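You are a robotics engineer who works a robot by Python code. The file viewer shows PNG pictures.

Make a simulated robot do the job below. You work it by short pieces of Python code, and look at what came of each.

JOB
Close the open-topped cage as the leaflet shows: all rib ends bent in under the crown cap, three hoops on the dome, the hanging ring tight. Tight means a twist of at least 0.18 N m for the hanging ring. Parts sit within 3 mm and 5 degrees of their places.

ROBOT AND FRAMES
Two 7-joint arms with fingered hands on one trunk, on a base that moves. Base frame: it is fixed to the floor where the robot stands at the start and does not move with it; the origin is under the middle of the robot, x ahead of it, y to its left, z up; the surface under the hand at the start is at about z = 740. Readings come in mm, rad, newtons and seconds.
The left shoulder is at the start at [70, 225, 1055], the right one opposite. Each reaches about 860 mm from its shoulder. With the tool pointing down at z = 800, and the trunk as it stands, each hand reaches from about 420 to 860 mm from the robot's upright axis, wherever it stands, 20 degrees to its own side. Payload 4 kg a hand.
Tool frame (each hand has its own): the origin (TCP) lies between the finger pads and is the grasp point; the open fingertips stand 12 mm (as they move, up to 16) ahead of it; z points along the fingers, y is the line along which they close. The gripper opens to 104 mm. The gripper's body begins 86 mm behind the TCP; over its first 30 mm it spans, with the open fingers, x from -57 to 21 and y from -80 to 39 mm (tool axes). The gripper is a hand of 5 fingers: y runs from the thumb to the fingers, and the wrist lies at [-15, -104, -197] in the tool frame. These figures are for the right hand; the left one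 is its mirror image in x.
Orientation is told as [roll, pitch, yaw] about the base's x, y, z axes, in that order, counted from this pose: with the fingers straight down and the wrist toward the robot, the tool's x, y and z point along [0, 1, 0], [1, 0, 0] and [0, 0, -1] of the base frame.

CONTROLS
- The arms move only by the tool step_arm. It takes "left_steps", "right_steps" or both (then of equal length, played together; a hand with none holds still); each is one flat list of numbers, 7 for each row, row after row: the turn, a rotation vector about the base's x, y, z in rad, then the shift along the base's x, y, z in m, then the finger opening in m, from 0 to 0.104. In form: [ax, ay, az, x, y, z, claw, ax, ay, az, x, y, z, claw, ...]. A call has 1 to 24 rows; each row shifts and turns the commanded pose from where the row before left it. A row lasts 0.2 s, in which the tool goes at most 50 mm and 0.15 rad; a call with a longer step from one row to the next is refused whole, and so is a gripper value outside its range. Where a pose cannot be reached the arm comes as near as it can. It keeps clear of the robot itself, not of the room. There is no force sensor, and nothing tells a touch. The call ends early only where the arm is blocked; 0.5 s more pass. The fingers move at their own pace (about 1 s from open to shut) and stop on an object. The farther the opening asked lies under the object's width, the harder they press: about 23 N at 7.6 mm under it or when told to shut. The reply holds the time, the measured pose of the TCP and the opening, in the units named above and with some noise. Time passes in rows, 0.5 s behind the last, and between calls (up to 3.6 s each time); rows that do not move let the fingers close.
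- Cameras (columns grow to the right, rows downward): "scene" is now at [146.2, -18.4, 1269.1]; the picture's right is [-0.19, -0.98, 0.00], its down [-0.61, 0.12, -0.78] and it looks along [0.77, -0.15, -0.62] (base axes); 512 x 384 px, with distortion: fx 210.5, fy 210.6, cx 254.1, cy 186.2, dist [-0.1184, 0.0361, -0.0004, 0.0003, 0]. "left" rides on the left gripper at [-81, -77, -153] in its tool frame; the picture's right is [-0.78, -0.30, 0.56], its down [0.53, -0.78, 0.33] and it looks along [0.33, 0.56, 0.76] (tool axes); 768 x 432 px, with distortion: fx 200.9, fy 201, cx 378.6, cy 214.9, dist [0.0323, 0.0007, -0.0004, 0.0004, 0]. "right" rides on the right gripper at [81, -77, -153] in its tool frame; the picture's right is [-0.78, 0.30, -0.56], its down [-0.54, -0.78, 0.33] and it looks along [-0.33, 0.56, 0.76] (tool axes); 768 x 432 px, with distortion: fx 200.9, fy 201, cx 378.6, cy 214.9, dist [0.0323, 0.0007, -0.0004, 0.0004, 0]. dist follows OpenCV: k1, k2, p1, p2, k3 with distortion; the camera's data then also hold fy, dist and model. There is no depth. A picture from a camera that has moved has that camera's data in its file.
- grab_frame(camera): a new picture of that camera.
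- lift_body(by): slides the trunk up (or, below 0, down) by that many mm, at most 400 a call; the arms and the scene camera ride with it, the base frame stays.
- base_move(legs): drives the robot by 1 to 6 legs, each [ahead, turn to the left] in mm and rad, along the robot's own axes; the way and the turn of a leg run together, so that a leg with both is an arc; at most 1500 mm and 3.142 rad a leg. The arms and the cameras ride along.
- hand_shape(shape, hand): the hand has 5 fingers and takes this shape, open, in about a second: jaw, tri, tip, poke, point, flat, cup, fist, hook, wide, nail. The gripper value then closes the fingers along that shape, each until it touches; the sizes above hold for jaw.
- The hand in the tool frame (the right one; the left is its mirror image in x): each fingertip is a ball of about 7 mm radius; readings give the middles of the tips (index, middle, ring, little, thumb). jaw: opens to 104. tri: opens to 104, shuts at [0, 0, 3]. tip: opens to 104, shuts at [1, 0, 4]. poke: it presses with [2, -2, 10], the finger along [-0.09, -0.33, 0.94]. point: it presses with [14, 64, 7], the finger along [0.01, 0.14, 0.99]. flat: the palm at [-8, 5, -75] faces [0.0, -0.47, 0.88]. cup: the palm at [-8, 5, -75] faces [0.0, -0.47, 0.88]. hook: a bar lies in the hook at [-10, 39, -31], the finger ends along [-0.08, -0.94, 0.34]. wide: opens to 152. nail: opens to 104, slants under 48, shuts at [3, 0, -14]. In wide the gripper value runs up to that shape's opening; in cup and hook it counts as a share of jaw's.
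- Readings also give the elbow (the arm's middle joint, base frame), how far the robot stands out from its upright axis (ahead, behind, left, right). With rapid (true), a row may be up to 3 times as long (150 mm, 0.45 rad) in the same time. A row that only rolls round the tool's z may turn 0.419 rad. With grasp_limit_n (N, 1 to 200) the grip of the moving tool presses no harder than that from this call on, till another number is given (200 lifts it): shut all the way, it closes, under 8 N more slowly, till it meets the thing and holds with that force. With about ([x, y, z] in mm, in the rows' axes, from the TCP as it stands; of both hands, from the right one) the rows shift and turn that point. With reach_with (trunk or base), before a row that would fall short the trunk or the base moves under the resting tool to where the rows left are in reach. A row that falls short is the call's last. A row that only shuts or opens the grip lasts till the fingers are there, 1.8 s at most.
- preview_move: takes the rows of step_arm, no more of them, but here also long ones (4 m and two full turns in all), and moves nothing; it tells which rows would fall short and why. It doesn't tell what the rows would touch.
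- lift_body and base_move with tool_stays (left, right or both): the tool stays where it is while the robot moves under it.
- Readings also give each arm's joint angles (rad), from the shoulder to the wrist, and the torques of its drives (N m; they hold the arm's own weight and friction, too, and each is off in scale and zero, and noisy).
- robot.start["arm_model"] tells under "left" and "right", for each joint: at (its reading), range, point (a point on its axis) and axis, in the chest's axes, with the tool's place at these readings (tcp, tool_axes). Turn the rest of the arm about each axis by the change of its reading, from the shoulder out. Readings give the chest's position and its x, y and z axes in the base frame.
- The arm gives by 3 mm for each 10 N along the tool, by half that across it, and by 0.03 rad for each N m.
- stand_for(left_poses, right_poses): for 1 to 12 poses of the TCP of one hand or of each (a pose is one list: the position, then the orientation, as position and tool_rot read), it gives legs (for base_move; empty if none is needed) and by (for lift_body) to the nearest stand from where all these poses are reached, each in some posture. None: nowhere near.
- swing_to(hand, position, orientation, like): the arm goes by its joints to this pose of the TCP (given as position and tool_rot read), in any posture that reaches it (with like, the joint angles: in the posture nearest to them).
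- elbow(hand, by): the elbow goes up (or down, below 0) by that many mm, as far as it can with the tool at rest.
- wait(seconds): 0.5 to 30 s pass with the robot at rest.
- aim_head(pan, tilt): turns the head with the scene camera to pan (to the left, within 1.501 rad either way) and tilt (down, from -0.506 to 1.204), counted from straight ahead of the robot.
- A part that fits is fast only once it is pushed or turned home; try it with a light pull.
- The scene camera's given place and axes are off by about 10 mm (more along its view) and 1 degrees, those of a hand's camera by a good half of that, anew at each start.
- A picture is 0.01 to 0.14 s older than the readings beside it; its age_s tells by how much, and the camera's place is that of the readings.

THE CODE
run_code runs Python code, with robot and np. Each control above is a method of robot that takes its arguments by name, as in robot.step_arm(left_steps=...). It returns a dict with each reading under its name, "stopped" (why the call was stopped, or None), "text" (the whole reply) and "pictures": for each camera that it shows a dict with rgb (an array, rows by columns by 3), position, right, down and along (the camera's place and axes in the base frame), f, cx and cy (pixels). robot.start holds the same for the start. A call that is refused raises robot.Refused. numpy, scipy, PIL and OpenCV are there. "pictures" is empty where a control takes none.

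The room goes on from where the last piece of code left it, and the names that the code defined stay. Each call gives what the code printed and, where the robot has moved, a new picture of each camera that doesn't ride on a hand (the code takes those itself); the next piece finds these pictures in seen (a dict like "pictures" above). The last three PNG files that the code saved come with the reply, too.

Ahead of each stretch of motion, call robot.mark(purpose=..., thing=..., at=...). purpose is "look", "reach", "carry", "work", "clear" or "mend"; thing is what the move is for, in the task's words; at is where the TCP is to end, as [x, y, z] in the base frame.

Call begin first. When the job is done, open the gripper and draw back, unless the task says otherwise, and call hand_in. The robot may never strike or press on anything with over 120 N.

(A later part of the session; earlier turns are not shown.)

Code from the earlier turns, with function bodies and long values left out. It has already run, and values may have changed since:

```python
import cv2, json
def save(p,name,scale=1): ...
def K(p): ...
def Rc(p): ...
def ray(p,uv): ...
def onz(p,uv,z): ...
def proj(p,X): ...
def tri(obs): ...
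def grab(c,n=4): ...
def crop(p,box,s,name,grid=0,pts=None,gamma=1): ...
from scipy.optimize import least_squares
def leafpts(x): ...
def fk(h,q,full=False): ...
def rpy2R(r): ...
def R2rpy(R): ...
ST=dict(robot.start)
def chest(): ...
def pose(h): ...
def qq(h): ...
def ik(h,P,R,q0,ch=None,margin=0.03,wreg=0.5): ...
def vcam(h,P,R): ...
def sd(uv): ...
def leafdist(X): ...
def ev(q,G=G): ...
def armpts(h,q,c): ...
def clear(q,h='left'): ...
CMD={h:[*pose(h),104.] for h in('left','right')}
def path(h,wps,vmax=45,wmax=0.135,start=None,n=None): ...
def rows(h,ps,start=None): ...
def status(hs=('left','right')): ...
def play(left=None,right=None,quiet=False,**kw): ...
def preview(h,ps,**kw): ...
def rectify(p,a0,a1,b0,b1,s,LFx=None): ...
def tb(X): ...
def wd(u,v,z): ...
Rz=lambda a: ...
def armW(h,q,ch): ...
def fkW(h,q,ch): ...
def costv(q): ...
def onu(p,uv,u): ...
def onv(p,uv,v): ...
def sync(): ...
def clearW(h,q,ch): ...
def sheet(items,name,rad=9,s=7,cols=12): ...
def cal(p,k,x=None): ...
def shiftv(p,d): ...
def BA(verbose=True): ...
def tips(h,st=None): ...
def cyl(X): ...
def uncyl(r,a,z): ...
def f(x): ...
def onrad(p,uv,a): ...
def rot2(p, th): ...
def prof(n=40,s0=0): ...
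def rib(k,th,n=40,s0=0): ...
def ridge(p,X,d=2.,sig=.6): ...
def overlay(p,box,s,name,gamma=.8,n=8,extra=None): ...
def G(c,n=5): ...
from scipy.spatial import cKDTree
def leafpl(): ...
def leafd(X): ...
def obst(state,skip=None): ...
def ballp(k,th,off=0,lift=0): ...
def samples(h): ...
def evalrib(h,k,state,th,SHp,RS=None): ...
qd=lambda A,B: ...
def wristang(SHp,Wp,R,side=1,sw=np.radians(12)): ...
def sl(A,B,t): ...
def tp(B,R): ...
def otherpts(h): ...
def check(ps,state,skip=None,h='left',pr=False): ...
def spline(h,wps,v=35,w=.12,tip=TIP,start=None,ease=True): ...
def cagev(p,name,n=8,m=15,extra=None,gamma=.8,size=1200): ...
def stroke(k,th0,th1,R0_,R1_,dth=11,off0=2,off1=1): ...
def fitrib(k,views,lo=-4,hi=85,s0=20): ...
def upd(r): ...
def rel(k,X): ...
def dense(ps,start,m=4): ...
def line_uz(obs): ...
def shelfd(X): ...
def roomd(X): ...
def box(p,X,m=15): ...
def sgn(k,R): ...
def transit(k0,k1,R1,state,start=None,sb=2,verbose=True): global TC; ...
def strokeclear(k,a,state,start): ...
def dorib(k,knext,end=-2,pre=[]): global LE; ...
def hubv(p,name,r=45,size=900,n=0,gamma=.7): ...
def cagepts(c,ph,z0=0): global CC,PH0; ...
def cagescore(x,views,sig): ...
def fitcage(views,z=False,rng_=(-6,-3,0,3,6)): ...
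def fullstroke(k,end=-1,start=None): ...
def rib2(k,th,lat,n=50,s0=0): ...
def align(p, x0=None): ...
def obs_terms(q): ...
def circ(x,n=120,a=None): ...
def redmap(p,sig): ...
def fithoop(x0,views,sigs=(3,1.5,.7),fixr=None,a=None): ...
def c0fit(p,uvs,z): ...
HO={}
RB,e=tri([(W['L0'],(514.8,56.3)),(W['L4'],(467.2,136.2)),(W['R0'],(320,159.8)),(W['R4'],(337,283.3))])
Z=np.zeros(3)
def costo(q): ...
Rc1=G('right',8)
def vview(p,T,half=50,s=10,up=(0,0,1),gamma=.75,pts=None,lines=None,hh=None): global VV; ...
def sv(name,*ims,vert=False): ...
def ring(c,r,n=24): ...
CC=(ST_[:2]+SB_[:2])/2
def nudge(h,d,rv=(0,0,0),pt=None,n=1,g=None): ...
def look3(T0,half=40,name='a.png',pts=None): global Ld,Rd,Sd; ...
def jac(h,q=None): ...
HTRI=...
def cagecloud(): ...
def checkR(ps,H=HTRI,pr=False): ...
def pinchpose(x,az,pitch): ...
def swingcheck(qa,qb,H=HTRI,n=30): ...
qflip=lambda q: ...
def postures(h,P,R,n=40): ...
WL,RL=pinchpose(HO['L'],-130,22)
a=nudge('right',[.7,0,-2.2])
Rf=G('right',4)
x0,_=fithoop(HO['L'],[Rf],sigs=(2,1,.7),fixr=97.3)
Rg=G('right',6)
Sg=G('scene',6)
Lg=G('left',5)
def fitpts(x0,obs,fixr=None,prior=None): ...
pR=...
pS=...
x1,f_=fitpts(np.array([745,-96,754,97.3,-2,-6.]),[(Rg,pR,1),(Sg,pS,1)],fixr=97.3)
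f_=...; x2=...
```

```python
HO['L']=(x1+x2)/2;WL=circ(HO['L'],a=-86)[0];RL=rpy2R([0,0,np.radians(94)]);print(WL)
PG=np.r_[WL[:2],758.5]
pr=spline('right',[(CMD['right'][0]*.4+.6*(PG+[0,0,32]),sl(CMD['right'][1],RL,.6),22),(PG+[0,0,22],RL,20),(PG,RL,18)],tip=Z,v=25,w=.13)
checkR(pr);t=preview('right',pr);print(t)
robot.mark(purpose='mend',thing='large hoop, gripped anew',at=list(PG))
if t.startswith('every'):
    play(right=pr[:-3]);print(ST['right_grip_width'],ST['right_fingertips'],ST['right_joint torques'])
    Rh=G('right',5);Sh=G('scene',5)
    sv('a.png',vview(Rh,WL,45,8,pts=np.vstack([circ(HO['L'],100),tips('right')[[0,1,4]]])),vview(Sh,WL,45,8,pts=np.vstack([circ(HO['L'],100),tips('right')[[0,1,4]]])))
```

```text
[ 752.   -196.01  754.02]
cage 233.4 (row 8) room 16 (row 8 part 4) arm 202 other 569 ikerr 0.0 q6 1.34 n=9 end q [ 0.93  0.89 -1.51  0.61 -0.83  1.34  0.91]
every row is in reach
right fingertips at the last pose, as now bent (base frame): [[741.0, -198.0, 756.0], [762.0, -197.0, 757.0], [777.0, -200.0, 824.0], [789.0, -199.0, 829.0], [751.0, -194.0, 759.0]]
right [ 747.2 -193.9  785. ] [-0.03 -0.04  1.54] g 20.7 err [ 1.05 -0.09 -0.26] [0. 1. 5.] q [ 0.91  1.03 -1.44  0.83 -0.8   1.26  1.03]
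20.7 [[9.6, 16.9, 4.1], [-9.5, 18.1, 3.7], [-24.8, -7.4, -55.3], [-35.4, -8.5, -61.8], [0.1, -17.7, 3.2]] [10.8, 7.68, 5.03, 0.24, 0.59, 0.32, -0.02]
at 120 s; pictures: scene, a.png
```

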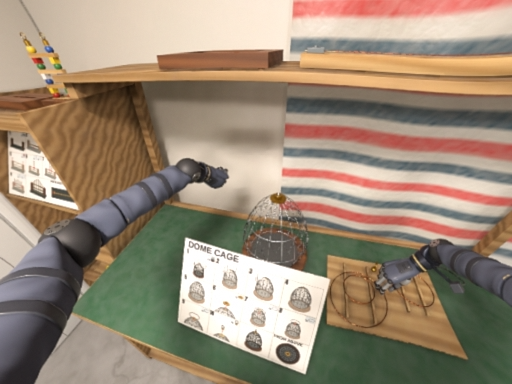

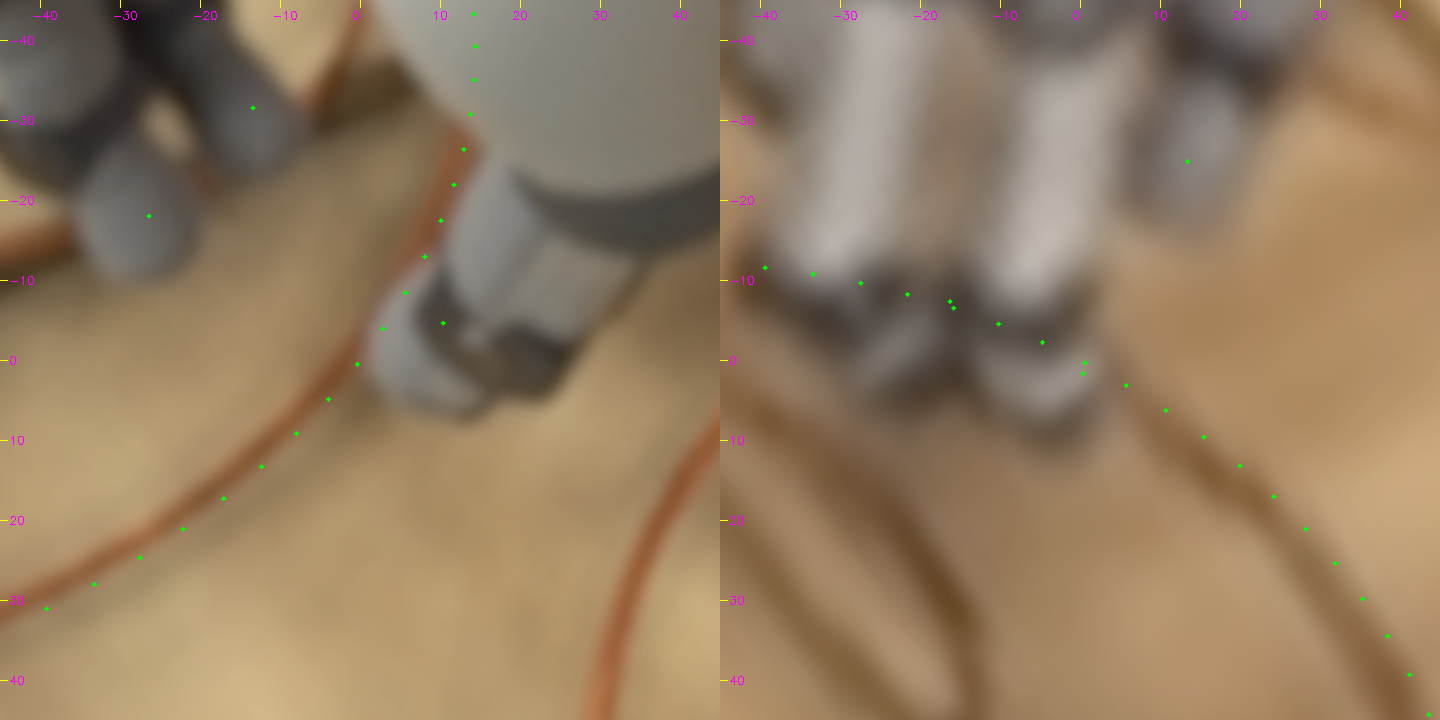

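```python
x3,f_=fithoop(HO['L'],[Rh,Rg,Sh,Sg],sigs=(1,.7),fixr=97.3);print(x3,circ(x3,a=-86),circ(x3)[:,2].min())
x4,f_=fithoop(HO['L'],[Rh,Rg],sigs=(1,.7),fixr=97.3);print(x4,circ(x4,a=-86),circ(x4)[:,2].min())
PG=np.r_[WL[:2]+[-.3,2],758.5]
play(right=path('right',[(PG+[0,0,12],RL,19),(PG+[0,0,3],RL,17),(PG,RL,17)]));print(ST['right_grip_width'],ST['right_fingertips'],ST['right_joint torques'])
Ri=G('right',5);Si=G('scene',5)
sv('a.png',vview(Ri,WL,35,10,pts=np.vstack([circ(x3,100),tips('right')[[0,1,4]]])),vview(Si,WL,35,10,pts=np.vstack([circ(x3,100),tips('right')[[0,1,4]]])))
```

```text
[746.46 -96.68 750.52  97.3   -0.66  -6.04] [[ 753.22 -193.74  751.56]] 744.6100954681941
[745.72 -97.82 751.89  97.3   -1.37  -6.23] [[ 752.45 -194.87  753.64]] 745.691941570806
right [ 753.1 -193.1  760.2] [0.   0.   1.64] g 18.4 err [1.4  0.91 1.7 ] [-1. -0.  0.] q [ 0.92  0.89 -1.46  0.63 -0.87  1.34  0.93]
18.4 [[9.4, 15.5, 3.8], [-9.1, 14.6, 2.6], [-24.8, -7.4, -55.3], [-35.2, -8.3, -61.5], [0.1, -15.9, 2.6]] [11.17, 6.16, 3.43, -0.05, 0.56, 0.16, -0.1]
at 121 s; pictures: scene, a.png
```

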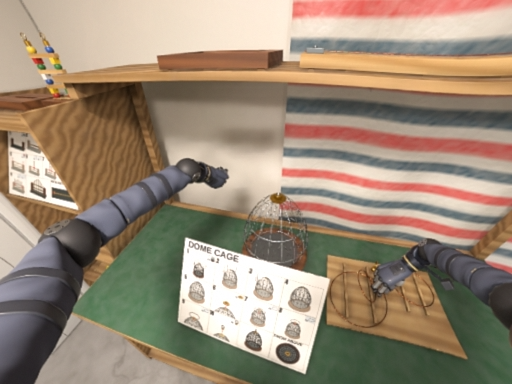

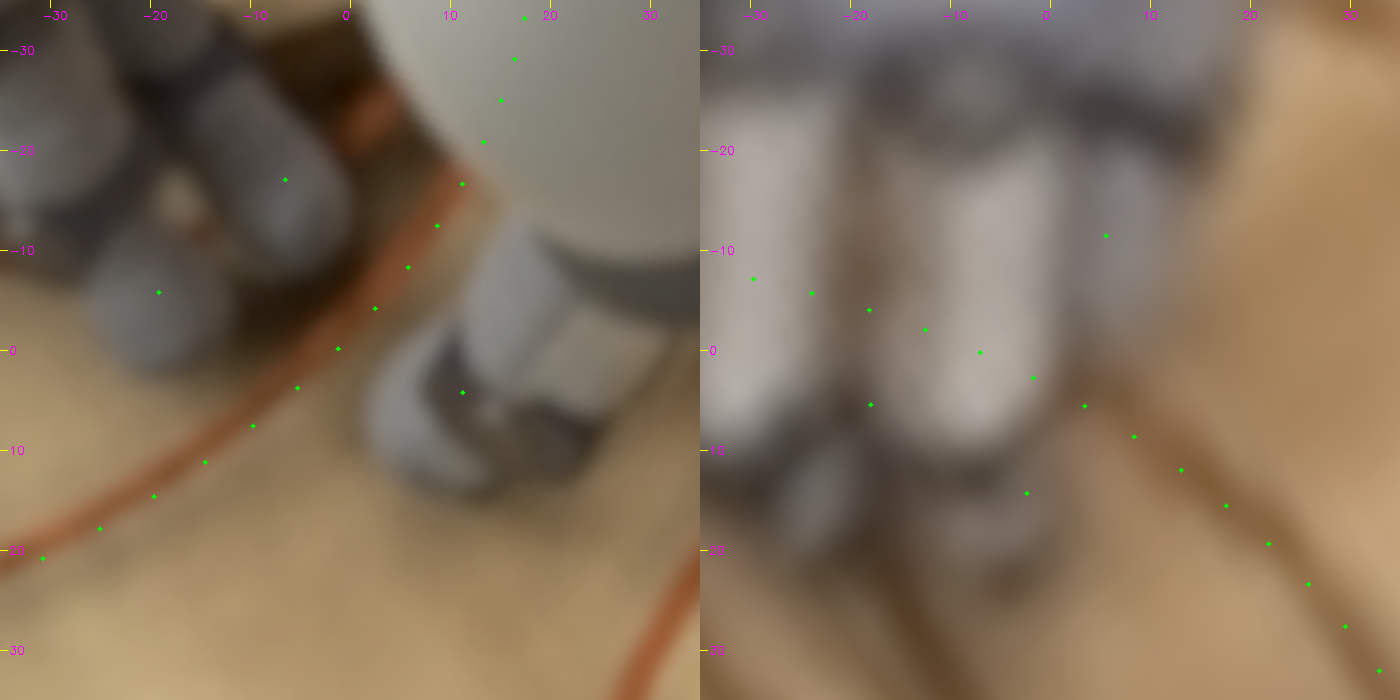

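```python
def force(h,t0,t1):
    J=jac(h)[:3];return -np.linalg.lstsq(J.T,np.array(t1)-np.array(t0),rcond=None)[0]
t0=ST['right_joint torques'];print(jac('right')[2])
play(right=nudge('right',[0,0,-2.5]));print(ST['right_fingertips'],ST['right_joint torques'],force('right',t0,ST['right_joint torques']))
```

```text
[0.4  0.15 0.19 0.02 0.08 0.07 0.01]
right [ 753.2 -192.8  760.1] [-0.    0.    1.64] g 18.4 err [1.5  1.21 4.1 ] [-1. -2. -2.] q [ 0.92  0.89 -1.46  0.62 -0.87  1.34  0.93]
[[8.4, 16.0, 4.0], [-9.1, 14.6, 2.6], [-24.8, -7.4, -55.3], [-36.5, -7.8, -62.0], [0.1, -15.9, 2.6]] [10.11, 5.13, 2.81, -0.26, 0.28, -0.09, -0.23] [-0.92 -0.15  4.05]
at 122 s; pictures: scene
```

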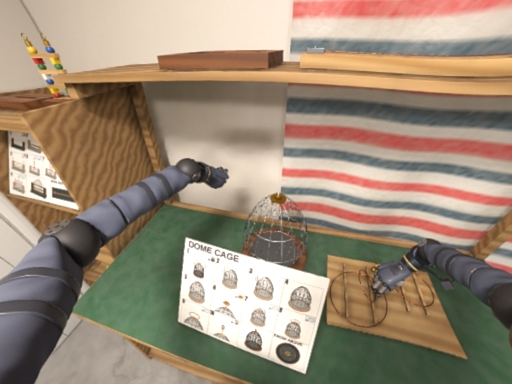

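```python
a=nudge('right',[0,0,3.7]);play(right=a+[(a[0][0],a[0][1],0)],grasp_limit_n=6);print(ST['right_grip_width'],ST['right_fingertips'],ST['right_joint torques'])
Rj=G('right',5);Sj=G('scene',5)
sv('a.png',vview(Rj,WL,35,10,pts=np.vstack([circ(x3,100),tips('right')[[0,1,4]]])),vview(Sj,WL,35,10,pts=np.vstack([circ(x3,100),tips('right')[[0,1,4]]])))
```

```text
right [ 752.2 -194.3  760.5] [-0.    0.    1.64] g 2.1 err [ 0.5  -0.29  0.8 ] [-3. -2.  0.] q [ 0.92  0.89 -1.46  0.64 -0.87  1.34  0.93]
2.1 [[9.5, 9.2, 4.5], [-9.1, 5.2, 3.0], [-24.8, -7.4, -55.3], [-36.5, -7.8, -62.0], [-0.2, -9.9, 2.9]] [10.72, 5.81, 3.5, -0.12, 0.61, 0.48, -0.1]
at 123 s; pictures: scene, a.png
```

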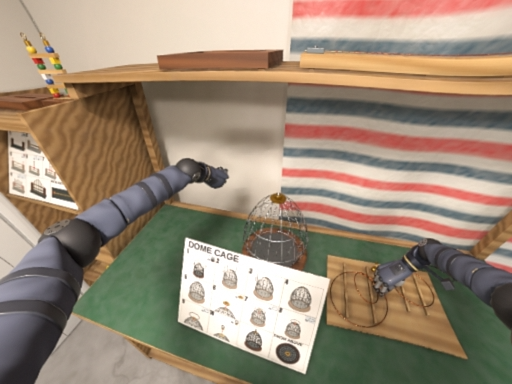

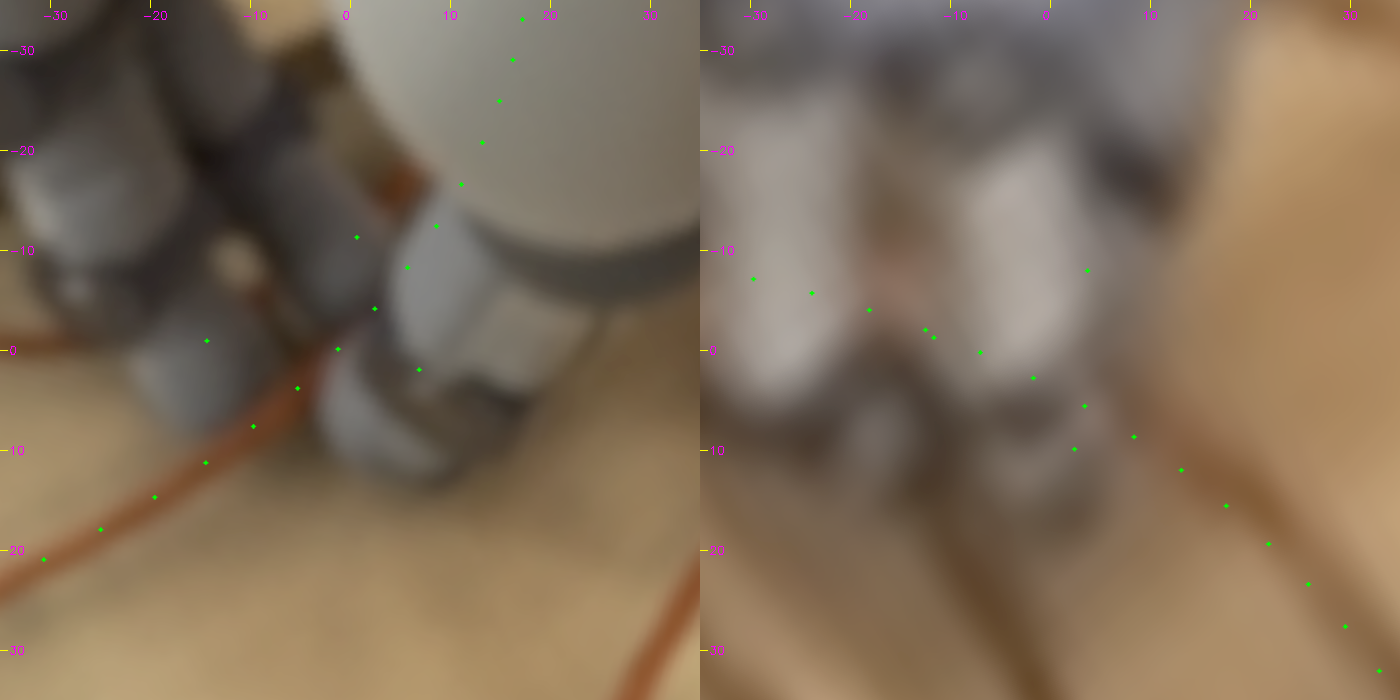

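```python
robot.mark(purpose='carry',thing='large hoop',at=list(uncyl(97,200,985)))
c_=CMD['right'];play(right=[(c_[0],c_[1],0)]+nudge('right',[0,0,16],n=3),grasp_limit_n=14);print(ST['right_grip_width'],ST['right_fingertips'],ST['right_joint torques'])
Rk=G('right',5);Sk=G('scene',5)
for x00 in(x4+[0,0,16,0,0,0],x4+[0,0,8,0,-8,0]):
    x5,f_=fithoop(x00,[Rk,Sk],sigs=(2,1,.7),fixr=97.3);print(x5,f_,circ(x5,a=[-86,94]))
crop(Rk,(230,130,450,400),4,'a.png',20,pts=proj(Rk,circ(x5,48)));crop(Sk,(315,250,425,340),9,'b.png',10,pts=proj(Sk,circ(x5,48)))
```

```text
right [ 752.1 -194.7  775.8] [-0.    0.    1.64] g 0.0 err [ 0.4  -0.69  0.1 ] [-3. -2. -2.] q [ 0.94  0.95 -1.47  0.72 -0.88  1.33  0.98]
0.0 [[7.7, 4.1, 3.0], [-9.9, 2.2, 3.2], [-25.0, -5.3, -63.5], [-35.7, -6.7, -69.3], [0.9, -2.1, 1.1]] [11.73, 6.99, 4.54, -0.84, 0.74, 0.55, -0.07]
[743.22 -94.64 763.61  97.3  -17.1   -2.41] -0.16991060972213745 [[ 749.81 -190.27  780.29]
 [ 736.63    1.    746.93]]
[743.21 -94.59 763.57  97.3  -17.09  -2.42] -0.1699119359254837 [[ 749.79 -190.23  780.25]
 [ 736.62    1.04  746.9 ]]
at 124 s; pictures: scene, a.png, b.png
```

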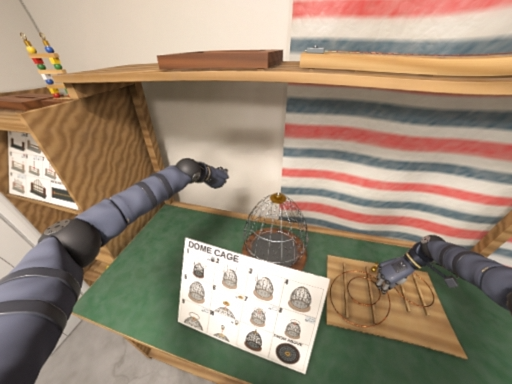

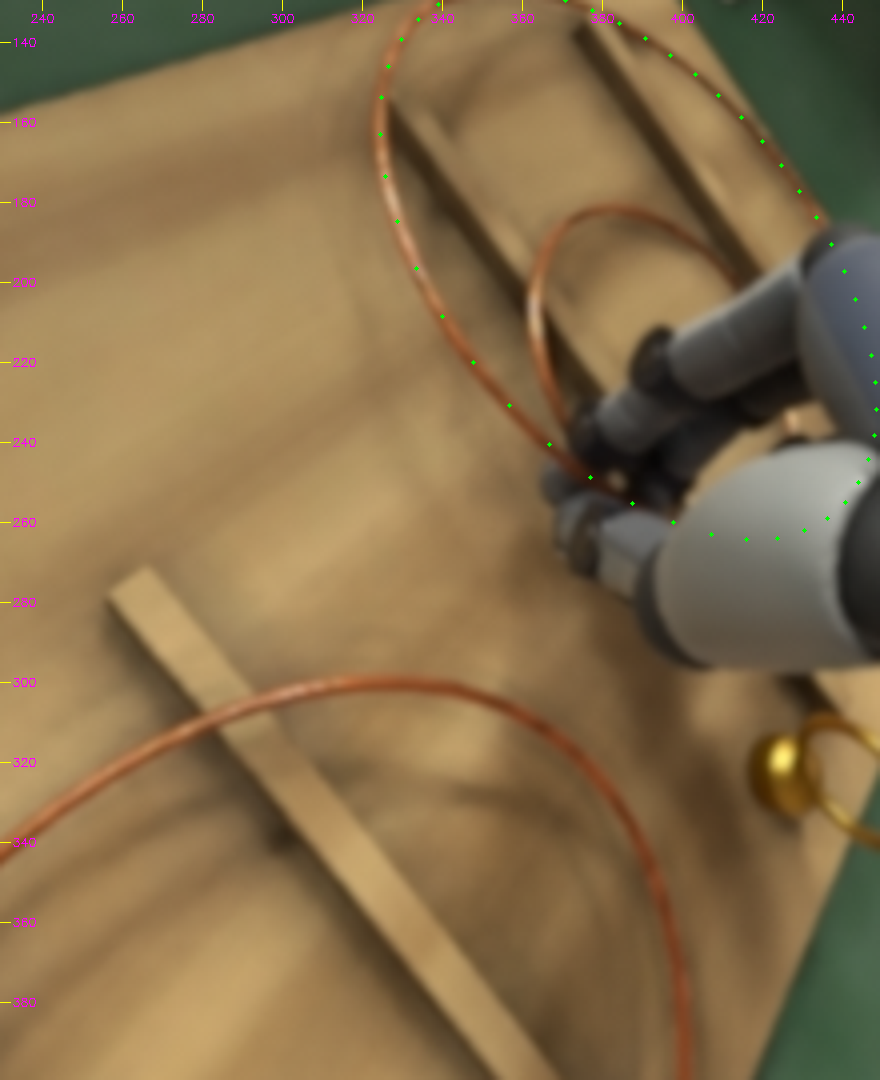

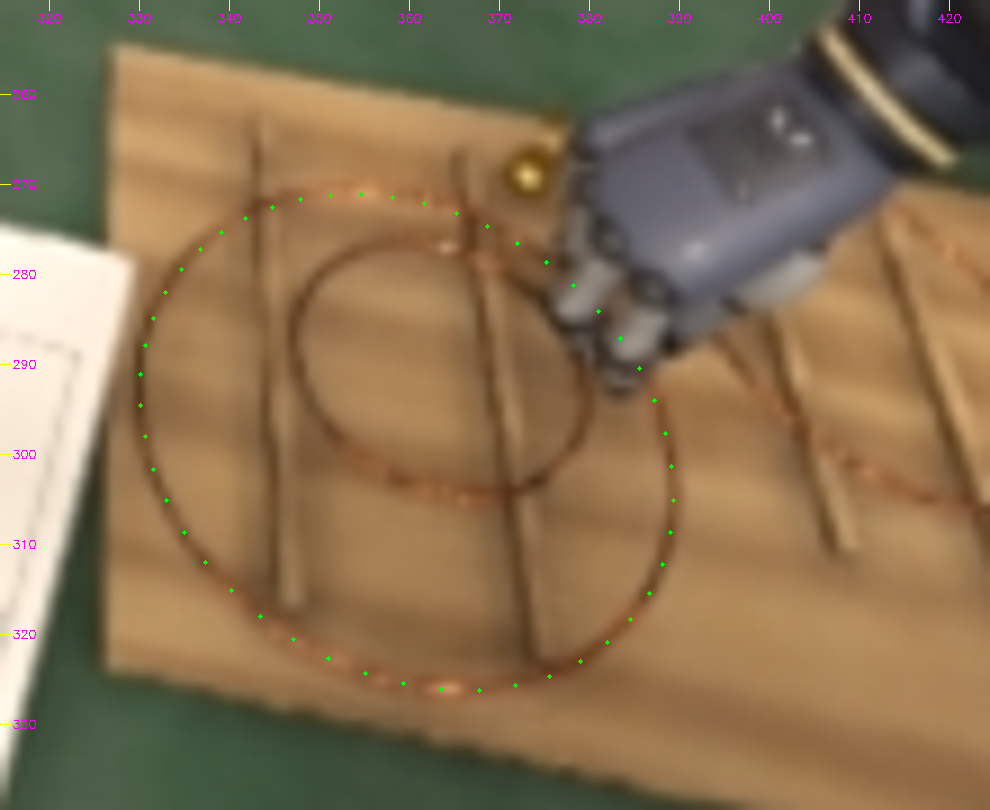

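```python
WP=np.array([0,3.5,-4.5]);P_,R_=CMD['right'][:2];yd=np.array([np.cos(np.radians(94)),np.sin(np.radians(94)),0])
Wn=P_+R_@WP;FARP=Wn+yd*np.sqrt(194.6**2-(Wn[2]-748.5)**2);FARP[2]=748.5;print(Wn,FARP)
def arcp(deg): a=np.radians(deg);return FARP+194.6*(-yd*np.cos(a)+np.array([0,0,np.sin(a)]))
pr=[(arcp(d)-R_@WP,R_,0) for d in(14,21,28,34,37)];checkR(pr);print(preview('right',pr))
play(right=pr);print(ST['right_grip_width'],ST['right_fingertips'])
Rk=G('right',5);Sk=G('scene',5)
def hoopinit(Wn,heading,droop,r):
    y=np.array([np.cos(heading),np.sin(heading),0]);c=Wn+r*(y*np.cos(droop)-np.array([0,0,np.sin(droop)]));ax=np.array([-y[1],y[0]])*droop*100
    return np.r_[c,r,ax]
Wn=pose('right')[0]+pose('right')[1]@WP
cands=[fithoop(hoopinit(Wn,np.radians(94),np.radians(d),97.3),[Rk,Sk],sigs=(2,1,.7),fixr=97.3) for d in(25,37)]
for x5,f_ in cands:print(x5,f_,circ(x5)[:,2].min(),circ(x5)[:,2].max())
x5=min(cands,key=lambda a:a[1])[0]
crop(Rk,(200,100,480,400),3,'a.png',20,pts=proj(Rk,circ(x5,48)));crop(Sk,(315,240,425,340),8,'b.png',10,pts=proj(Sk,circ(x5,48)))
```

```text
[ 751.46 -190.52  780.2 ] [738.07   1.01 748.5 ]
cage 230.9 (row 4) room 48 (row 0 part 4) arm 232 other 513 ikerr 0.0 q6 1.32 n=5 end q [ 1.07  1.15 -1.47  1.17 -0.95  1.29  1.27]
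every row is in reach
right fingertips at the last pose, as now bent (base frame): [[741.0, -154.0, 858.0], [759.0, -155.0, 858.0], [775.0, -162.0, 925.0], [786.0, -162.0, 930.0], [748.0, -159.0, 860.0]]
right [ 750.7 -157.5  861.2] [-0.    0.    1.64] g 0.0 err [1.55 0.01 0.09] [-3. -2. -2.] q [ 1.07  1.15 -1.46  1.17 -0.95  1.29  1.27]
0.0 [[8.3, 5.2, 2.8], [-9.9, 2.2, 3.2], [-25.0, -3.8, -65.5], [-37.7, -6.0, -71.2], [0.9, -2.1, 1.1]]
[736.93 -66.17 824.76  97.3  -42.01 -17.02] -0.10808444023132324 782.1573328125357 867.3632441155439
[742.06 -77.95 805.68  97.3  -65.93  -9.44] -0.17418375611305237 745.5702291844491 865.7938211605267
at 126 s; pictures: scene, a.png, b.png
```

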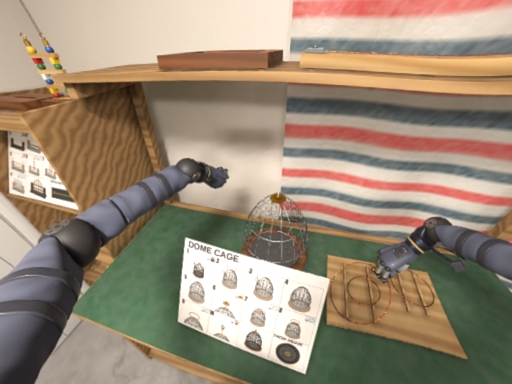

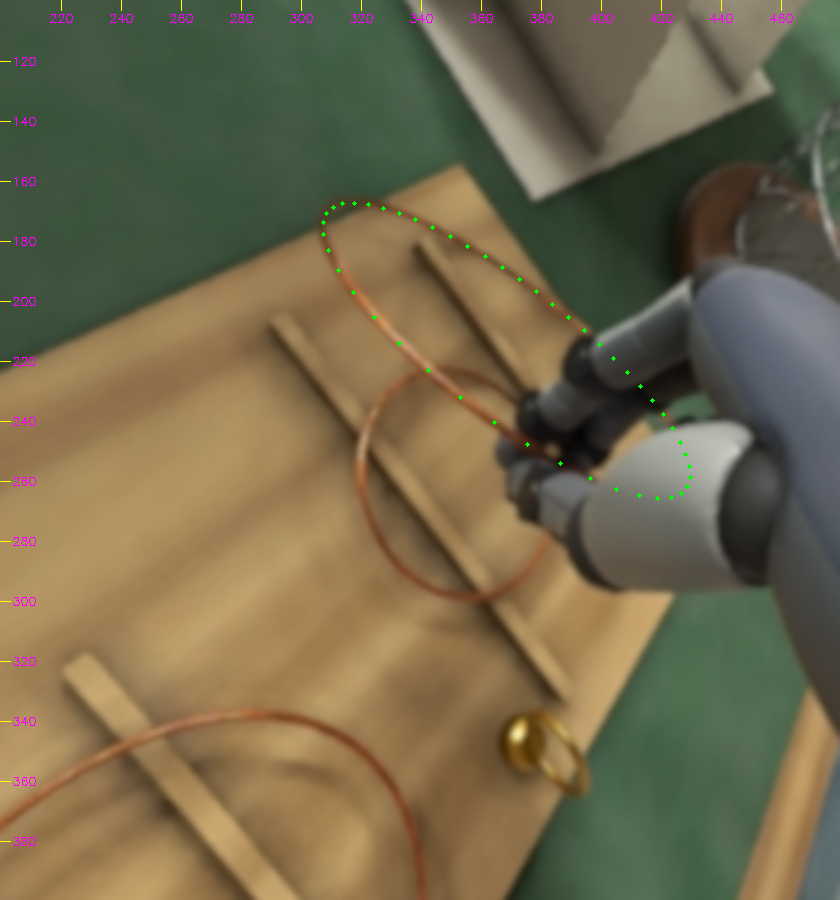

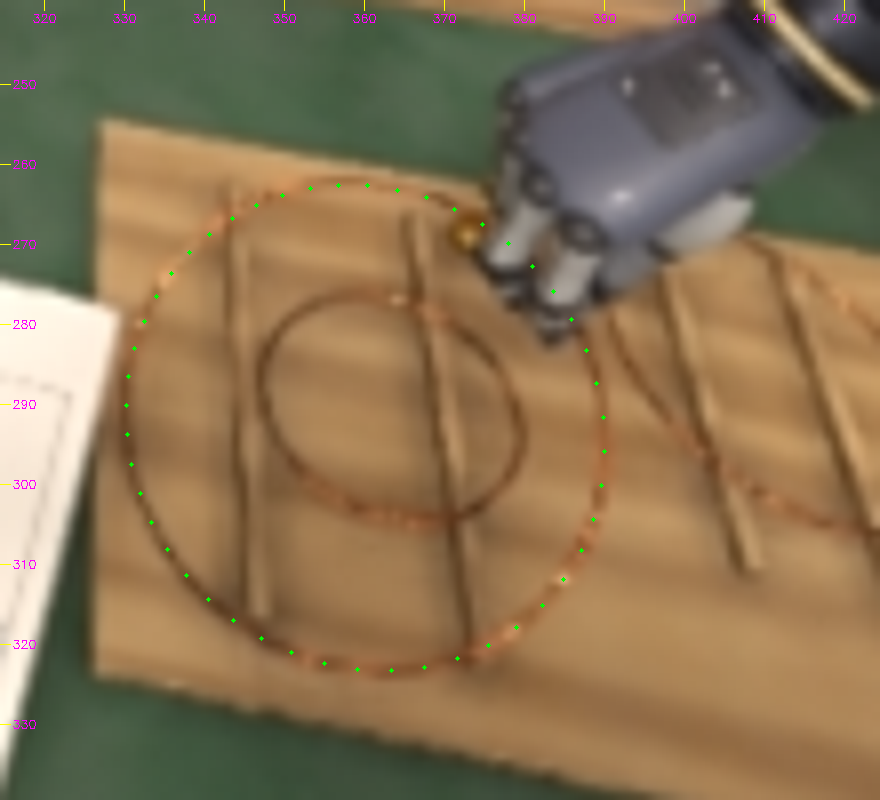

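```python
def seat(R,rw=1.5):
    pr_=prof(400);d=np.gradient(pr_,axis=0);n=np.c_[d[:,1],-d[:,0]];n/=np.linalg.norm(n,axis=1,keepdims=True);o=pr_+n*(1+rw)
    return np.interp(-R,-o[:330,0],o[:330,1])
print([seat(HO[k][3]) for k in 'LMS'])
def Rh_(hd,pitch): return rpy2R([0,-np.radians(pitch),np.radians(hd)])
def hang(P,R,r):
    Wn=P+R@WP;x=R[:,0].copy();x[2]=0;x/=np.linalg.norm(x);a=np.linspace(0,2*np.pi,60)
    return Wn+[0,0,-r]+r*(np.outer(np.cos(a),x)+np.outer(np.sin(a),[0,0,1]))
def hangcheck(ps,r):
    T=cagecloud();return np.array([[T.query(hang(P,R,r))[0].min(),leafd(hang(P,R,r)).min()] for P,R,g in ps]).round().T
HD=23.;rL=97.3;zs=seat(rL);hv=np.array([np.cos(np.radians(HD)),np.sin(np.radians(HD)),0]);TP=np.r_[CC,zs]-hv*rL
def over(deg,TP=TP,r=rL,hv=hv): a=np.radians(deg);return TP+2*r*(hv*np.cos(a)+np.array([0,0,np.sin(a)]))
R94=CMD['right'][1]
p1=spline('right',[(arcp(52),R94),(arcp(67),R94),(arcp(80)+[0,0,2],R94),(arcp(86)+[0,0,45],R94)],tip=WP,v=27,ease=False)
p2=spline('right',[(wd(335,690,1090),Rh_(68,10)),(over(90)-hv*45+[0,-15,8],Rh_(32,22)),(over(90)-hv*10+[0,0,3],Rh_(HD,22))],tip=WP,v=24,w=.11,start=p1[-1])
checkR(p1+p2);print(hangcheck(p1[-2:]+p2,rL));print(preview('right',p1+p2))
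p3=[(over(d)-Rh_(HD,p_)@WP,Rh_(HD,p_),0) for d,p_ in((86,22),(78,21),(69,19),(60,17),(51,14),(42,11),(33,8),(25,6),(19,4),(15,3),(13,3))]
checkR(p3,pr=True)
```

```text
[np.float64(960.4184579349136), np.float64(1000.3897099607295), np.float64(1024.3729364228411)]
cage 117.9 (row 22) room 67 (row 7 part 5) arm 64 other 230 ikerr 56.9 q6 1.28 n=23 end q [ 2.37  0.77 -2.54  1.84 -0.79  0.11  2.97]
[[101. 106. 106. 106. 106. 104. 102. 100.  97.  93.  87.  76.  66.  54.  37.  21.  13.]
 [116. 101.  94.  84.  71.  57.  46.  40.  40.  42.  46.  50.  55.  61.  71.  82.  86.]]
every row is in reach
right fingertips at the last pose, as now bent (base frame): [[873.0, 141.0, 1152.0], [878.0, 123.0, 1151.0], [855.0, 97.0, 1211.0], [856.0, 84.0, 1216.0], [869.0, 131.0, 1151.0]]
[[ 98.9   1.   91.6  26.   57.7 212.9  52.    2.3   0.7  -2.5   1.8  -0.7   0.1   3. ]
 [ 80.1   1.   81.5  26.   49.7 193.1  46.2   2.3   0.6  -2.5   1.7  -0.7   0.1   3. ]
 [ 60.9   2.   75.4  26.   45.  169.5  39.8   2.3   0.5  -2.5   1.6  -0.6   0.1   3. ]
 [ 38.4   2.   79.1  26.   39.6 145.   34.    2.2   0.4  -2.5   1.5  -0.6   0.1   3. ]
 [ 22.2   2.   88.1  26.   39.1 123.4  28.6   2.1   0.3  -2.5   1.3  -0.5   0.2   3. ]
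 [ 19.6   2.  101.4  26.   47.2 104.4  23.9   2.    0.2  -2.5   1.2  -0.5   0.3   3. ]
 [ 16.    2.  110.2  12.   58.5  89.6  19.4   2.    0.2  -2.5   1.   -0.5   0.4   3. ]
 [  6.    2.   98.3  12.   72.8  78.2  15.7   1.9   0.1  -2.5   0.9  -0.5   0.4   3. ]
 [ -1.5   2.   90.5  12.   87.7  73.7  12.7   1.8   0.1  -2.5   0.8  -0.5   0.5   3. ]
 [ -6.5   2.   86.5  12.   99.   71.3  10.7   1.8   0.   -2.5   0.7  -0.5   0.5   3. ]
 [ -8.7  18.   85.3  12.  104.3  70.5  10.    1.8   0.   -2.5   0.7  -0.5   0.5   3. ]]
cage -8.7 (row 10) room 75 (row 2 part 26) arm 39 other 71 ikerr 52.0 q6 0.49 n=11 end q [ 1.75  0.03 -2.54  0.71 -0.52  0.49  2.97]
at 126 s; pictures: scene
```

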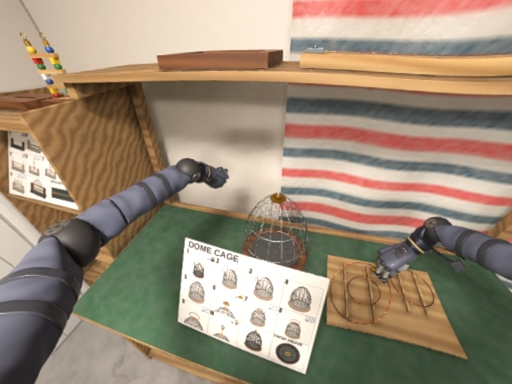

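```python
HCL=HTRI.copy();HCL[:7]=[[8.3,5,3,7.5],[-9.7,2.5,3,7.5],[0,-2.5,1.5,8.5],[8.3,14,-12,9],[-9.7,12,-12,9],[8.5,26,-28,10],[-9.5,26,-28,10]];HCL[17:19]=[[0,-11,-14,10],[0,-24,-28,12]]
HD=56.35;hv=np.array([np.cos(np.radians(HD)),np.sin(np.radians(HD)),0]);lv=np.array([-hv[1],hv[0],0]);FP=np.r_[CC,zs]+hv*rL
def back(deg,FP,r): a=np.radians(deg);return FP+2*r*(-hv*np.cos(a)+np.array([0,0,np.sin(a)]))
R45=Rh_(HD,45);C3=np.r_[CC,0]
p2=spline('right',[(wd(330,675,1110),Rh_(78,20)),(C3-hv*110+lv*62+[0,0,1235],Rh_(62,42)),(C3+lv*62+[0,0,1252],R45),(C3+hv*85+lv*30+[0,0,1228],R45),(back(90,FP,rL)+hv*12+[0,0,8],R45)],tip=WP,v=30,w=.11,start=p1[-1])
checkR(p1+p2,HCL);print(hangcheck(p1[-2:]+p2,rL))
p3=[(back(d,FP,rL)-R45@WP,R45,0) for d in(88,80,71,62,53,44,35,27,20,14,10,7,4,2,0)]
checkR(p1+p2+p3,HCL,pr=True)
al=p1+p2+p3;print(robot.preview_move(right_steps=rows('right',al[1::2]+al[-1:]))['text'],len(al))
```

```text
cage 82.7 (row 28) room 47 (row 20 part 26) arm 67 other 73 ikerr 0.0 q6 1.28 n=29 end q [ 1.34  0.43 -1.21  1.08 -0.88  0.49  2.14]
[[101. 106. 107. 109. 109. 110. 110. 104.  96.  87.  76.  65.  53.  40.  25.  11.  14.  26.  31.  31.  25.  21.  19.]
 [116. 101.  95.  88.  78.  67.  59.  54.  60.  71.  83.  93. 101. 108. 115. 122. 130. 137. 145. 151. 153. 154. 155.]]
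[[222.3  12.  138.    3.  243.7 495.9   0.    1.1   1.2  -1.5   1.3  -1.    1.3   1.3]
 [213.4  12.  154.3   3.  235.3 478.2   0.    1.1   1.2  -1.5   1.4  -1.    1.3   1.4]
 [201.   12.  150.5   9.  228.4 459.7   0.    1.1   1.2  -1.5   1.4  -1.    1.2   1.5]
 [188.1  12.  128.3   9.  223.3 440.7   0.    1.2   1.2  -1.4   1.5  -1.    1.2   1.6]
 [173.9  12.  104.2   9.  220.6 420.5   0.    1.2   1.2  -1.5   1.6  -1.    1.2   1.7]
 [162.5  14.   84.4   9.  215.5 403.5   0.    1.2   1.2  -1.5   1.6  -1.1   1.2   1.7]
 [159.4  14.   72.2   7.  201.9 392.3   0.    1.2   1.2  -1.4   1.7  -1.1   1.2   1.8]
 [164.9  14.   71.9   7.  181.  385.9   0.    1.3   1.2  -1.4   1.7  -1.1   1.2   1.9]
 [171.4  14.   89.    5.  163.4 383.8   0.    1.3   1.2  -1.4   1.7  -1.    1.2   1.9]
 [179.3  14.  108.8   3.  148.1 383.8   0.    1.3   1.2  -1.3   1.7  -0.9   1.2   1.9]
 [181.9   1.  126.   26.  134.9 384.8   0.    1.3   1.2  -1.3   1.6  -0.8   1.2   1.9]
 [183.8   1.  112.7  26.  124.1 379.3   0.    1.3   1.2  -1.3   1.6  -0.8   1.2   2. ]
 [186.8   1.  100.4  26.  114.4 374.    0.    1.4   1.2  -1.3   1.6  -0.7   1.1   2. ]
 [190.2   1.   86.2  26.  104.  363.5   0.    1.4   1.2  -1.2   1.6  -0.7   1.1   2. ]
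 [193.5   1.   72.7  26.   94.6 346.    0.    1.4   1.2  -1.2   1.6  -0.7   1.    2.1]
 [196.8   1.   61.3  26.   87.4 326.1   0.    1.4   1.2  -1.2   1.7  -0.7   0.9   2.2]
 [196.    1.   53.9  26.   83.3 302.6   0.    1.4   1.2  -1.2   1.7  -0.7   0.8   2.2]
 [191.3   1.   52.1  26.   83.3 277.7   0.    1.4   1.1  -1.2   1.7  -0.7   0.7   2.3]
 [184.9   1.   52.9  26.   83.4 253.6   0.    1.4   1.1  -1.2   1.8  -0.8   0.6   2.3]
 [179.1   1.   49.3  26.   78.1 226.8   0.    1.5   1.   -1.3   1.7  -0.8   0.5   2.4]
 [175.9   1.   47.3  26.   73.  199.1   0.    1.5   0.9  -1.4   1.7  -0.9   0.4   2.5]
 [174.6   2.   47.6  26.   69.3 173.8   0.    1.6   0.9  -1.4   1.7  -1.    0.4   2.6]
 [172.4   2.   49.9  26.   67.2 151.7   0.    1.6   0.8  -1.4   1.6  -1.    0.3   2.6]
 [162.3  19.   56.6  26.   71.1 130.6   0.    1.6   0.7  -1.4   1.5  -1.    0.4   2.5]
 [149.   19.   66.9  26.   81.2 115.    0.    1.5   0.6  -1.4   1.4  -1.    0.4   2.5]
 [134.4  19.   80.8  26.   95.1 101.6   0.    1.5   0.5  -1.3   1.3  -0.9   0.4   2.4]
 [110.9  19.  105.5  26.  118.5  85.9   0.    1.4   0.5  -1.3   1.2  -0.9   0.5   2.3]
 [ 91.3  19.  127.4  26.  138.8  76.4   0.    1.4   0.4  -1.2   1.1  -0.9   0.5   2.2]
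 [ 82.7  19.  133.9  14.  148.   73.5   0.    1.3   0.4  -1.2   1.1  -0.9   0.5   2.1]
 [ 68.8  19.  138.8  14.  155.6  85.7   0.    1.3   0.5  -1.2   1.1  -0.9   0.5   2.1]
 [ 63.3  19.  145.8  14.  158.6 104.6   0.    1.3   0.6  -1.2   1.2  -0.9   0.5   2.1]
 [ 58.6  18.  153.5  14.  165.9 126.    0.    1.2   0.7  -1.2   1.3  -0.9   0.5   2.1]
 [ 44.4   2.  160.8  14.  177.2 147.1   0.    1.2   0.7  -1.1   1.4  -0.8   0.5   2.1]
 [ 31.9   2.  166.5  27.  192.2 167.5   0.    1.1   0.8  -1.1   1.4  -0.8   0.5   2. ]
 [ 31.5   2.  147.5  27.  186.  187.1   0.    1.    0.8  -1.1   1.5  -0.8   0.5   2. ]
 [ 28.1   0.  127.6  27.  179.6 205.5   0.    1.    0.9  -1.    1.5  -0.7   0.5   1.9]
 [ 19.7   1.  111.1  27.  173.9 220.9   0.    0.9   0.9  -1.    1.5  -0.7   0.6   1.8]
 [ 11.9   0.   98.2  27.  168.8 233.5   0.    0.8   0.9  -0.9   1.4  -0.7   0.6   1.7]
 [  6.    0.   88.9  27.  164.3 241.2   0.    0.8   0.8  -0.9   1.4  -0.7   0.6   1.7]
 [  2.6   1.   83.9  27.  161.3 245.8   0.    0.7   0.8  -0.9   1.4  -0.6   0.6   1.6]
 [  1.    1.   80.9  27.  159.  249.1   0.    0.7   0.8  -0.9   1.4  -0.6   0.6   1.6]
 [  0.    1.   78.5  27.  156.7 252.2   0.    0.7   0.8  -0.9   1.3  -0.6   0.6   1.6]
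 [  0.2   1.   77.4  27.  155.2 254.2   0.    0.7   0.8  -0.8   1.3  -0.6   0.6   1.6]
 [ -2.6   2.   76.6  27.  153.7 256.1   0.    0.7   0.8  -0.8   1.3  -0.6   0.7   1.5]]
cage -2.6 (row 43) room 47 (row 20 part 26) arm 67 other 73 ikerr 0.0 q6 1.28 n=44 end q [ 0.68  0.79 -0.84  1.32 -0.62  0.66  1.53]
every row is in reach
right fingertips at the last pose, as now bent (base frame): [[914.0, 102.0, 956.0], [928.0, 91.0, 954.0], [912.0, 39.0, 998.0], [919.0, 27.0, 1001.0], [917.0, 93.0, 953.0]] 44
at 126 s; pictures: scene
```

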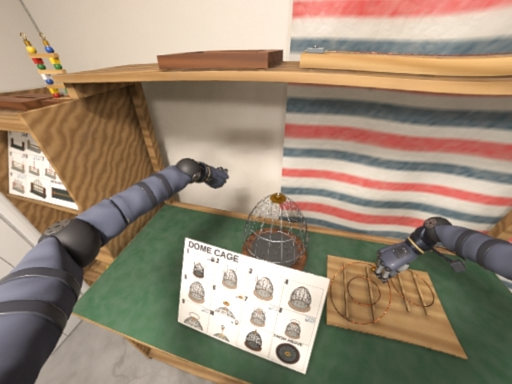

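```python
import inspect
print(len(p1),len(p2),len(p3))
print(status())
```

```text
8 21 15
left [1124.7  388.2 1081.7] [ 1.46  1.02 -1.71] g 0.0 err [-1.3 -2.2  0.9] [0. 1. 1.] q [ 1.39  0.39 -1.42  1.02  1.08 -0.61 -2.1 ]
right [ 750.7 -157.5  861.2] [-0.    0.    1.64] g 0.0 err [1.55 0.01 0.09] [-3. -2. -2.] q [ 1.07  1.15 -1.46  1.17 -0.95  1.29  1.27]
None
at 126 s; pictures: none, as the robot has not moved
```

```python
for nm,p in(('p1',p1),('p2',p2),('p3',p3)):
    print(nm)
    for P,R,g in p: print(P.round(1),(P+R@WP).round(1),np.round(R2rpy(R),2),g)
print(FP,rL,hv,lv,C3,HD,FARP,yd)
Sd=G('scene',5);Rd=G('right',5);Ld=G('left',5)
sv('a.png',cv2.resize(Sd['rgb'],None,fx=2,fy=2,interpolation=cv2.INTER_CUBIC))
sv('b.png',Rd['rgb']);sv('c.png',Ld['rgb'])
```

```text
p1
[ 748.  -141.3  880. ] [ 747.8 -137.9  884.5] [0.   0.   1.64] 0.0
[ 746.8 -123.4  896.3] [ 746.5 -119.9  900.8] [0.   0.   1.64] 0.0
[ 745.4 -103.3  910.1] [745.1 -99.8 914.6] [0.   0.   1.64] 0.0
[743.8 -81.6 921.7] [743.6 -78.1 926.2] [0.   0.   1.64] 0.0
[742.1 -56.9 929.6] [741.9 -53.4 934.1] [0.   0.   1.64] 0.0
[740.6 -35.8 938. ] [740.4 -32.3 942.5] [0.   0.   1.64] 0.0
[739.8 -23.1 956.1] [739.5 -19.6 960.6] [0.   0.   1.64] 0.0
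[739.3 -16.  983.1] [739.  -12.5 987.6] [0.   0.   1.64] 0.0
p2
[ 752.5  -14.8 1011.9] [ 752.5  -11.6 1016.7] [-0.01 -0.08  1.58] 0.0
[ 765.4  -12.  1039.7] [ 765.5   -9.2 1044.7] [-0.01 -0.15  1.52] 0.0
[ 777.9   -7.9 1066.2] [ 778.1   -5.5 1071.4] [-0.01 -0.23  1.46] 0.0
[ 789.8   -2.8 1091.3] [ 790.1   -0.9 1096.7] [-0.01 -0.31  1.4 ] 0.0
[ 801.1    3.6 1115.2] [ 801.5    5.1 1120.7] [-0.   -0.38  1.34] 0.0
[ 811.4   16.  1140.3] [ 811.7   17.2 1145.8] [-0.01 -0.44  1.3 ] 0.0
[ 820.9   34.  1165.4] [ 821.1   34.8 1171.1] [-0.01 -0.5   1.26] 0.0
[ 830.4   55.7 1188.9] [ 830.5   56.2 1194.6] [-0.02 -0.57  1.21] 0.0
[ 840.4   79.3 1208.9] [ 840.4   79.5 1214.6] [-0.01 -0.63  1.16] 0.0
[ 851.5  103.1 1223.7] [ 851.4  102.9 1229.4] [-0.01 -0.7   1.11] 0.0
[ 864.3  125.7 1232.2] [ 864.1  125.3 1237.9] [-0.   -0.74  1.07] 0.0
[ 879.   151.  1238.6] [ 878.8  150.6 1244.3] [-0.   -0.75  1.05] 0.0
[ 895.6  177.4 1243.6] [ 895.3  176.9 1249.3] [-0.   -0.77  1.02] 0.0
[ 913.8  201.5 1246.2] [ 913.5  201.  1251.8] [-0.   -0.78  0.99] 0.0
[ 934.8  222.6 1244.9] [ 934.4  222.  1250.5] [ 0.   -0.79  0.98] 0.0
[ 960.   243.6 1238.2] [ 959.6  243.1 1243.8] [ 0.   -0.79  0.98] 0.0
[ 984.3  258.4 1227.9] [ 983.9  257.9 1233.5] [ 0.   -0.79  0.98] 0.0
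[1003.2  262.6 1213.9] [1002.8  262.  1219.6] [ 0.   -0.79  0.98] 0.0
[1019.1  264.3 1189.2] [1018.7  263.7 1194.9] [ 0.   -0.79  0.98] 0.0
[1028.6  264.9 1167.4] [1028.2  264.3 1173. ] [ 0.   -0.79  0.98] 0.0
[1032.2  264.9 1157.4] [1031.8  264.3 1163. ] [ 0.   -0.79  0.98] 0.0
p3
[1021.8  249.3 1149.2] [1021.4  248.7 1154.9] [-0.   -0.79  0.98] 0
[1006.8  226.8 1146.4] [1006.4  226.2 1152.1] [-0.   -0.79  0.98] 0
[ 990.4  202.2 1138.8] [ 990.1  201.6 1144.4] [-0.   -0.79  0.98] 0
[ 974.9  178.9 1126.6] [ 974.5  178.3 1132.2] [-0.   -0.79  0.98] 0
[ 960.7  157.4 1110.2] [ 960.3  156.8 1115.8] [-0.   -0.79  0.98] 0
[ 948.   138.4 1089.9] [ 947.6  137.8 1095.6] [-0.   -0.79  0.98] 0
[ 937.2  122.2 1066.4] [ 936.8  121.6 1072. ] [-0.   -0.79  0.98] 0
[ 929.5  110.6 1043.1] [ 929.1  110.  1048.8] [-0.   -0.79  0.98] 0
[ 924.2  102.7 1021.3] [ 923.8  102.1 1027. ] [-0.   -0.79  0.98] 0
[ 920.9   97.7 1001.8] [ 920.5   97.2 1007.5] [-0.   -0.79  0.98] 0
[919.4  95.4 988.6] [919.   94.8 994.2] [-0.   -0.79  0.98] 0
[918.5  94.1 978.5] [918.1  93.6 984.1] [-0.   -0.79  0.98] 0
[918.   93.3 968.3] [917.6  92.7 974. ] [-0.   -0.79  0.98] 0
[917.8  93.  961.6] [917.4  92.4 967.2] [-0.   -0.79  0.98] 0
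[917.7  92.9 954.8] [917.3  92.3 960.4] [-0.   -0.79  0.98] 0
[1025.16  254.34  960.42] 97.3 [0.55 0.83 0.  ] [-0.83  0.55  0.  ] [971.24 173.34   0.  ] 56.35 [738.07   1.01 748.5 ] [-0.07  1.    0.  ]
at 126 s; pictures: a.png, b.png, c.png
```

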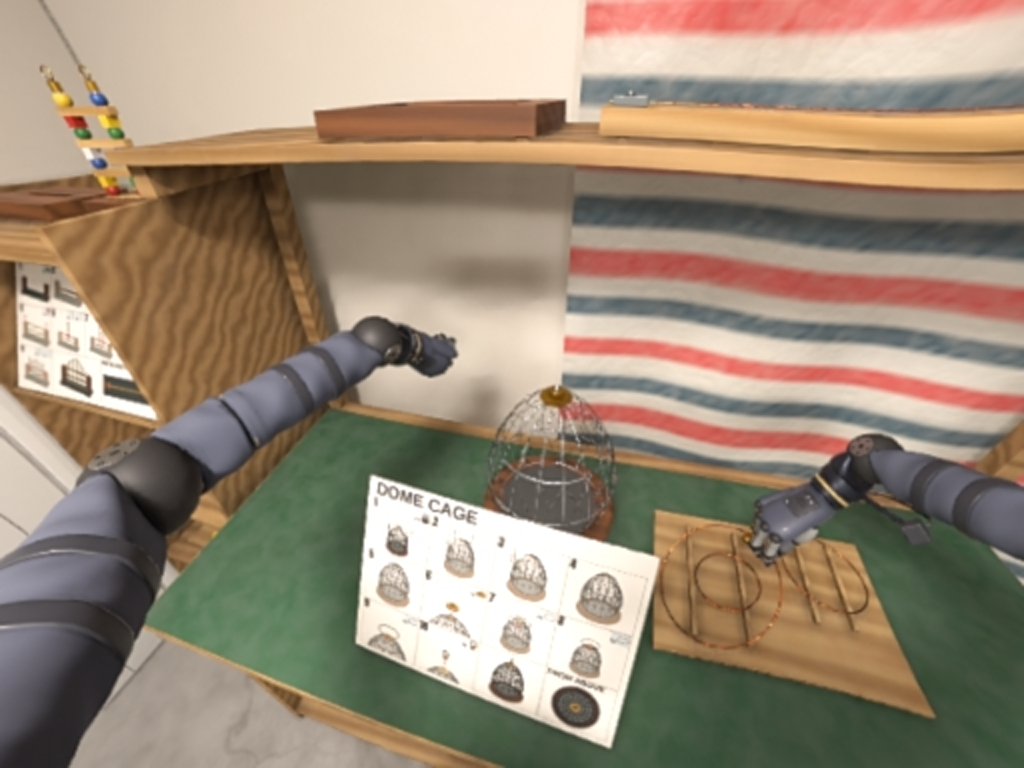

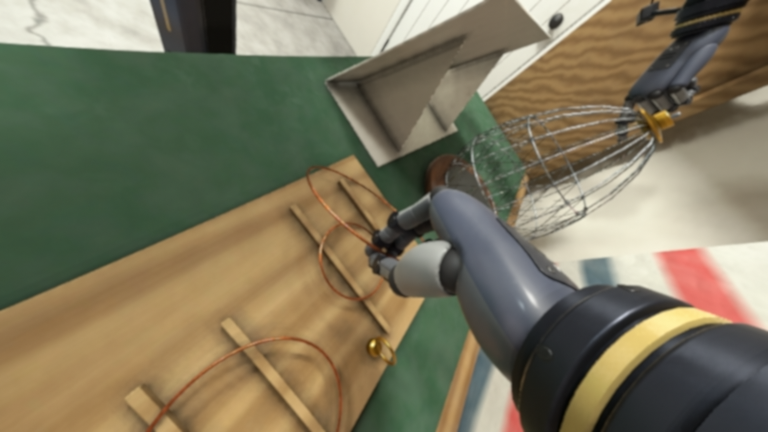

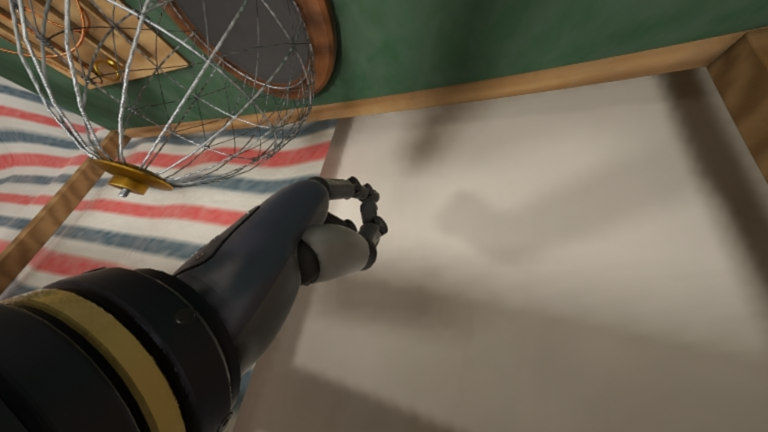

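```python
robot.mark(purpose='carry',thing='large hoop',at=[918,93,960])
r=play(right=p1+p2[:2])
Sd=G('scene',3);Rd=G('right',3);Ld=G('left',3)
P,R=pose('right');X=hang(P,R,rL)
def ov(p,X,s=1):
    im=cv2.resize(p['rgb'],None,fx=s,fy=s,interpolation=cv2.INTER_CUBIC).copy()
    for u,v in proj(p,X): 
        if np.isfinite(u) and abs(u)<2000 and abs(v)<2000: cv2.circle(im,(int(((u+.5)*s-.5)*16),int(((v+.5)*s-.5)*16)),20,(0,255,0),-1,cv2.LINE_AA,4)
    return im
sv('a.png',ov(Sd,X,3)[450:1100,700:1500]);sv('b.png',ov(Rd,X,1.5))
```

```text
right [ 766.   -13.2 1040.2] [-0.01 -0.15  1.52] g 0.0 err [ 0.58 -1.24  0.51] [-2.  2. -3.] q [ 1.33  1.23 -1.36  1.66 -0.91  1.23  1.89]
at 128 s; pictures: scene, a.png, b.png
```

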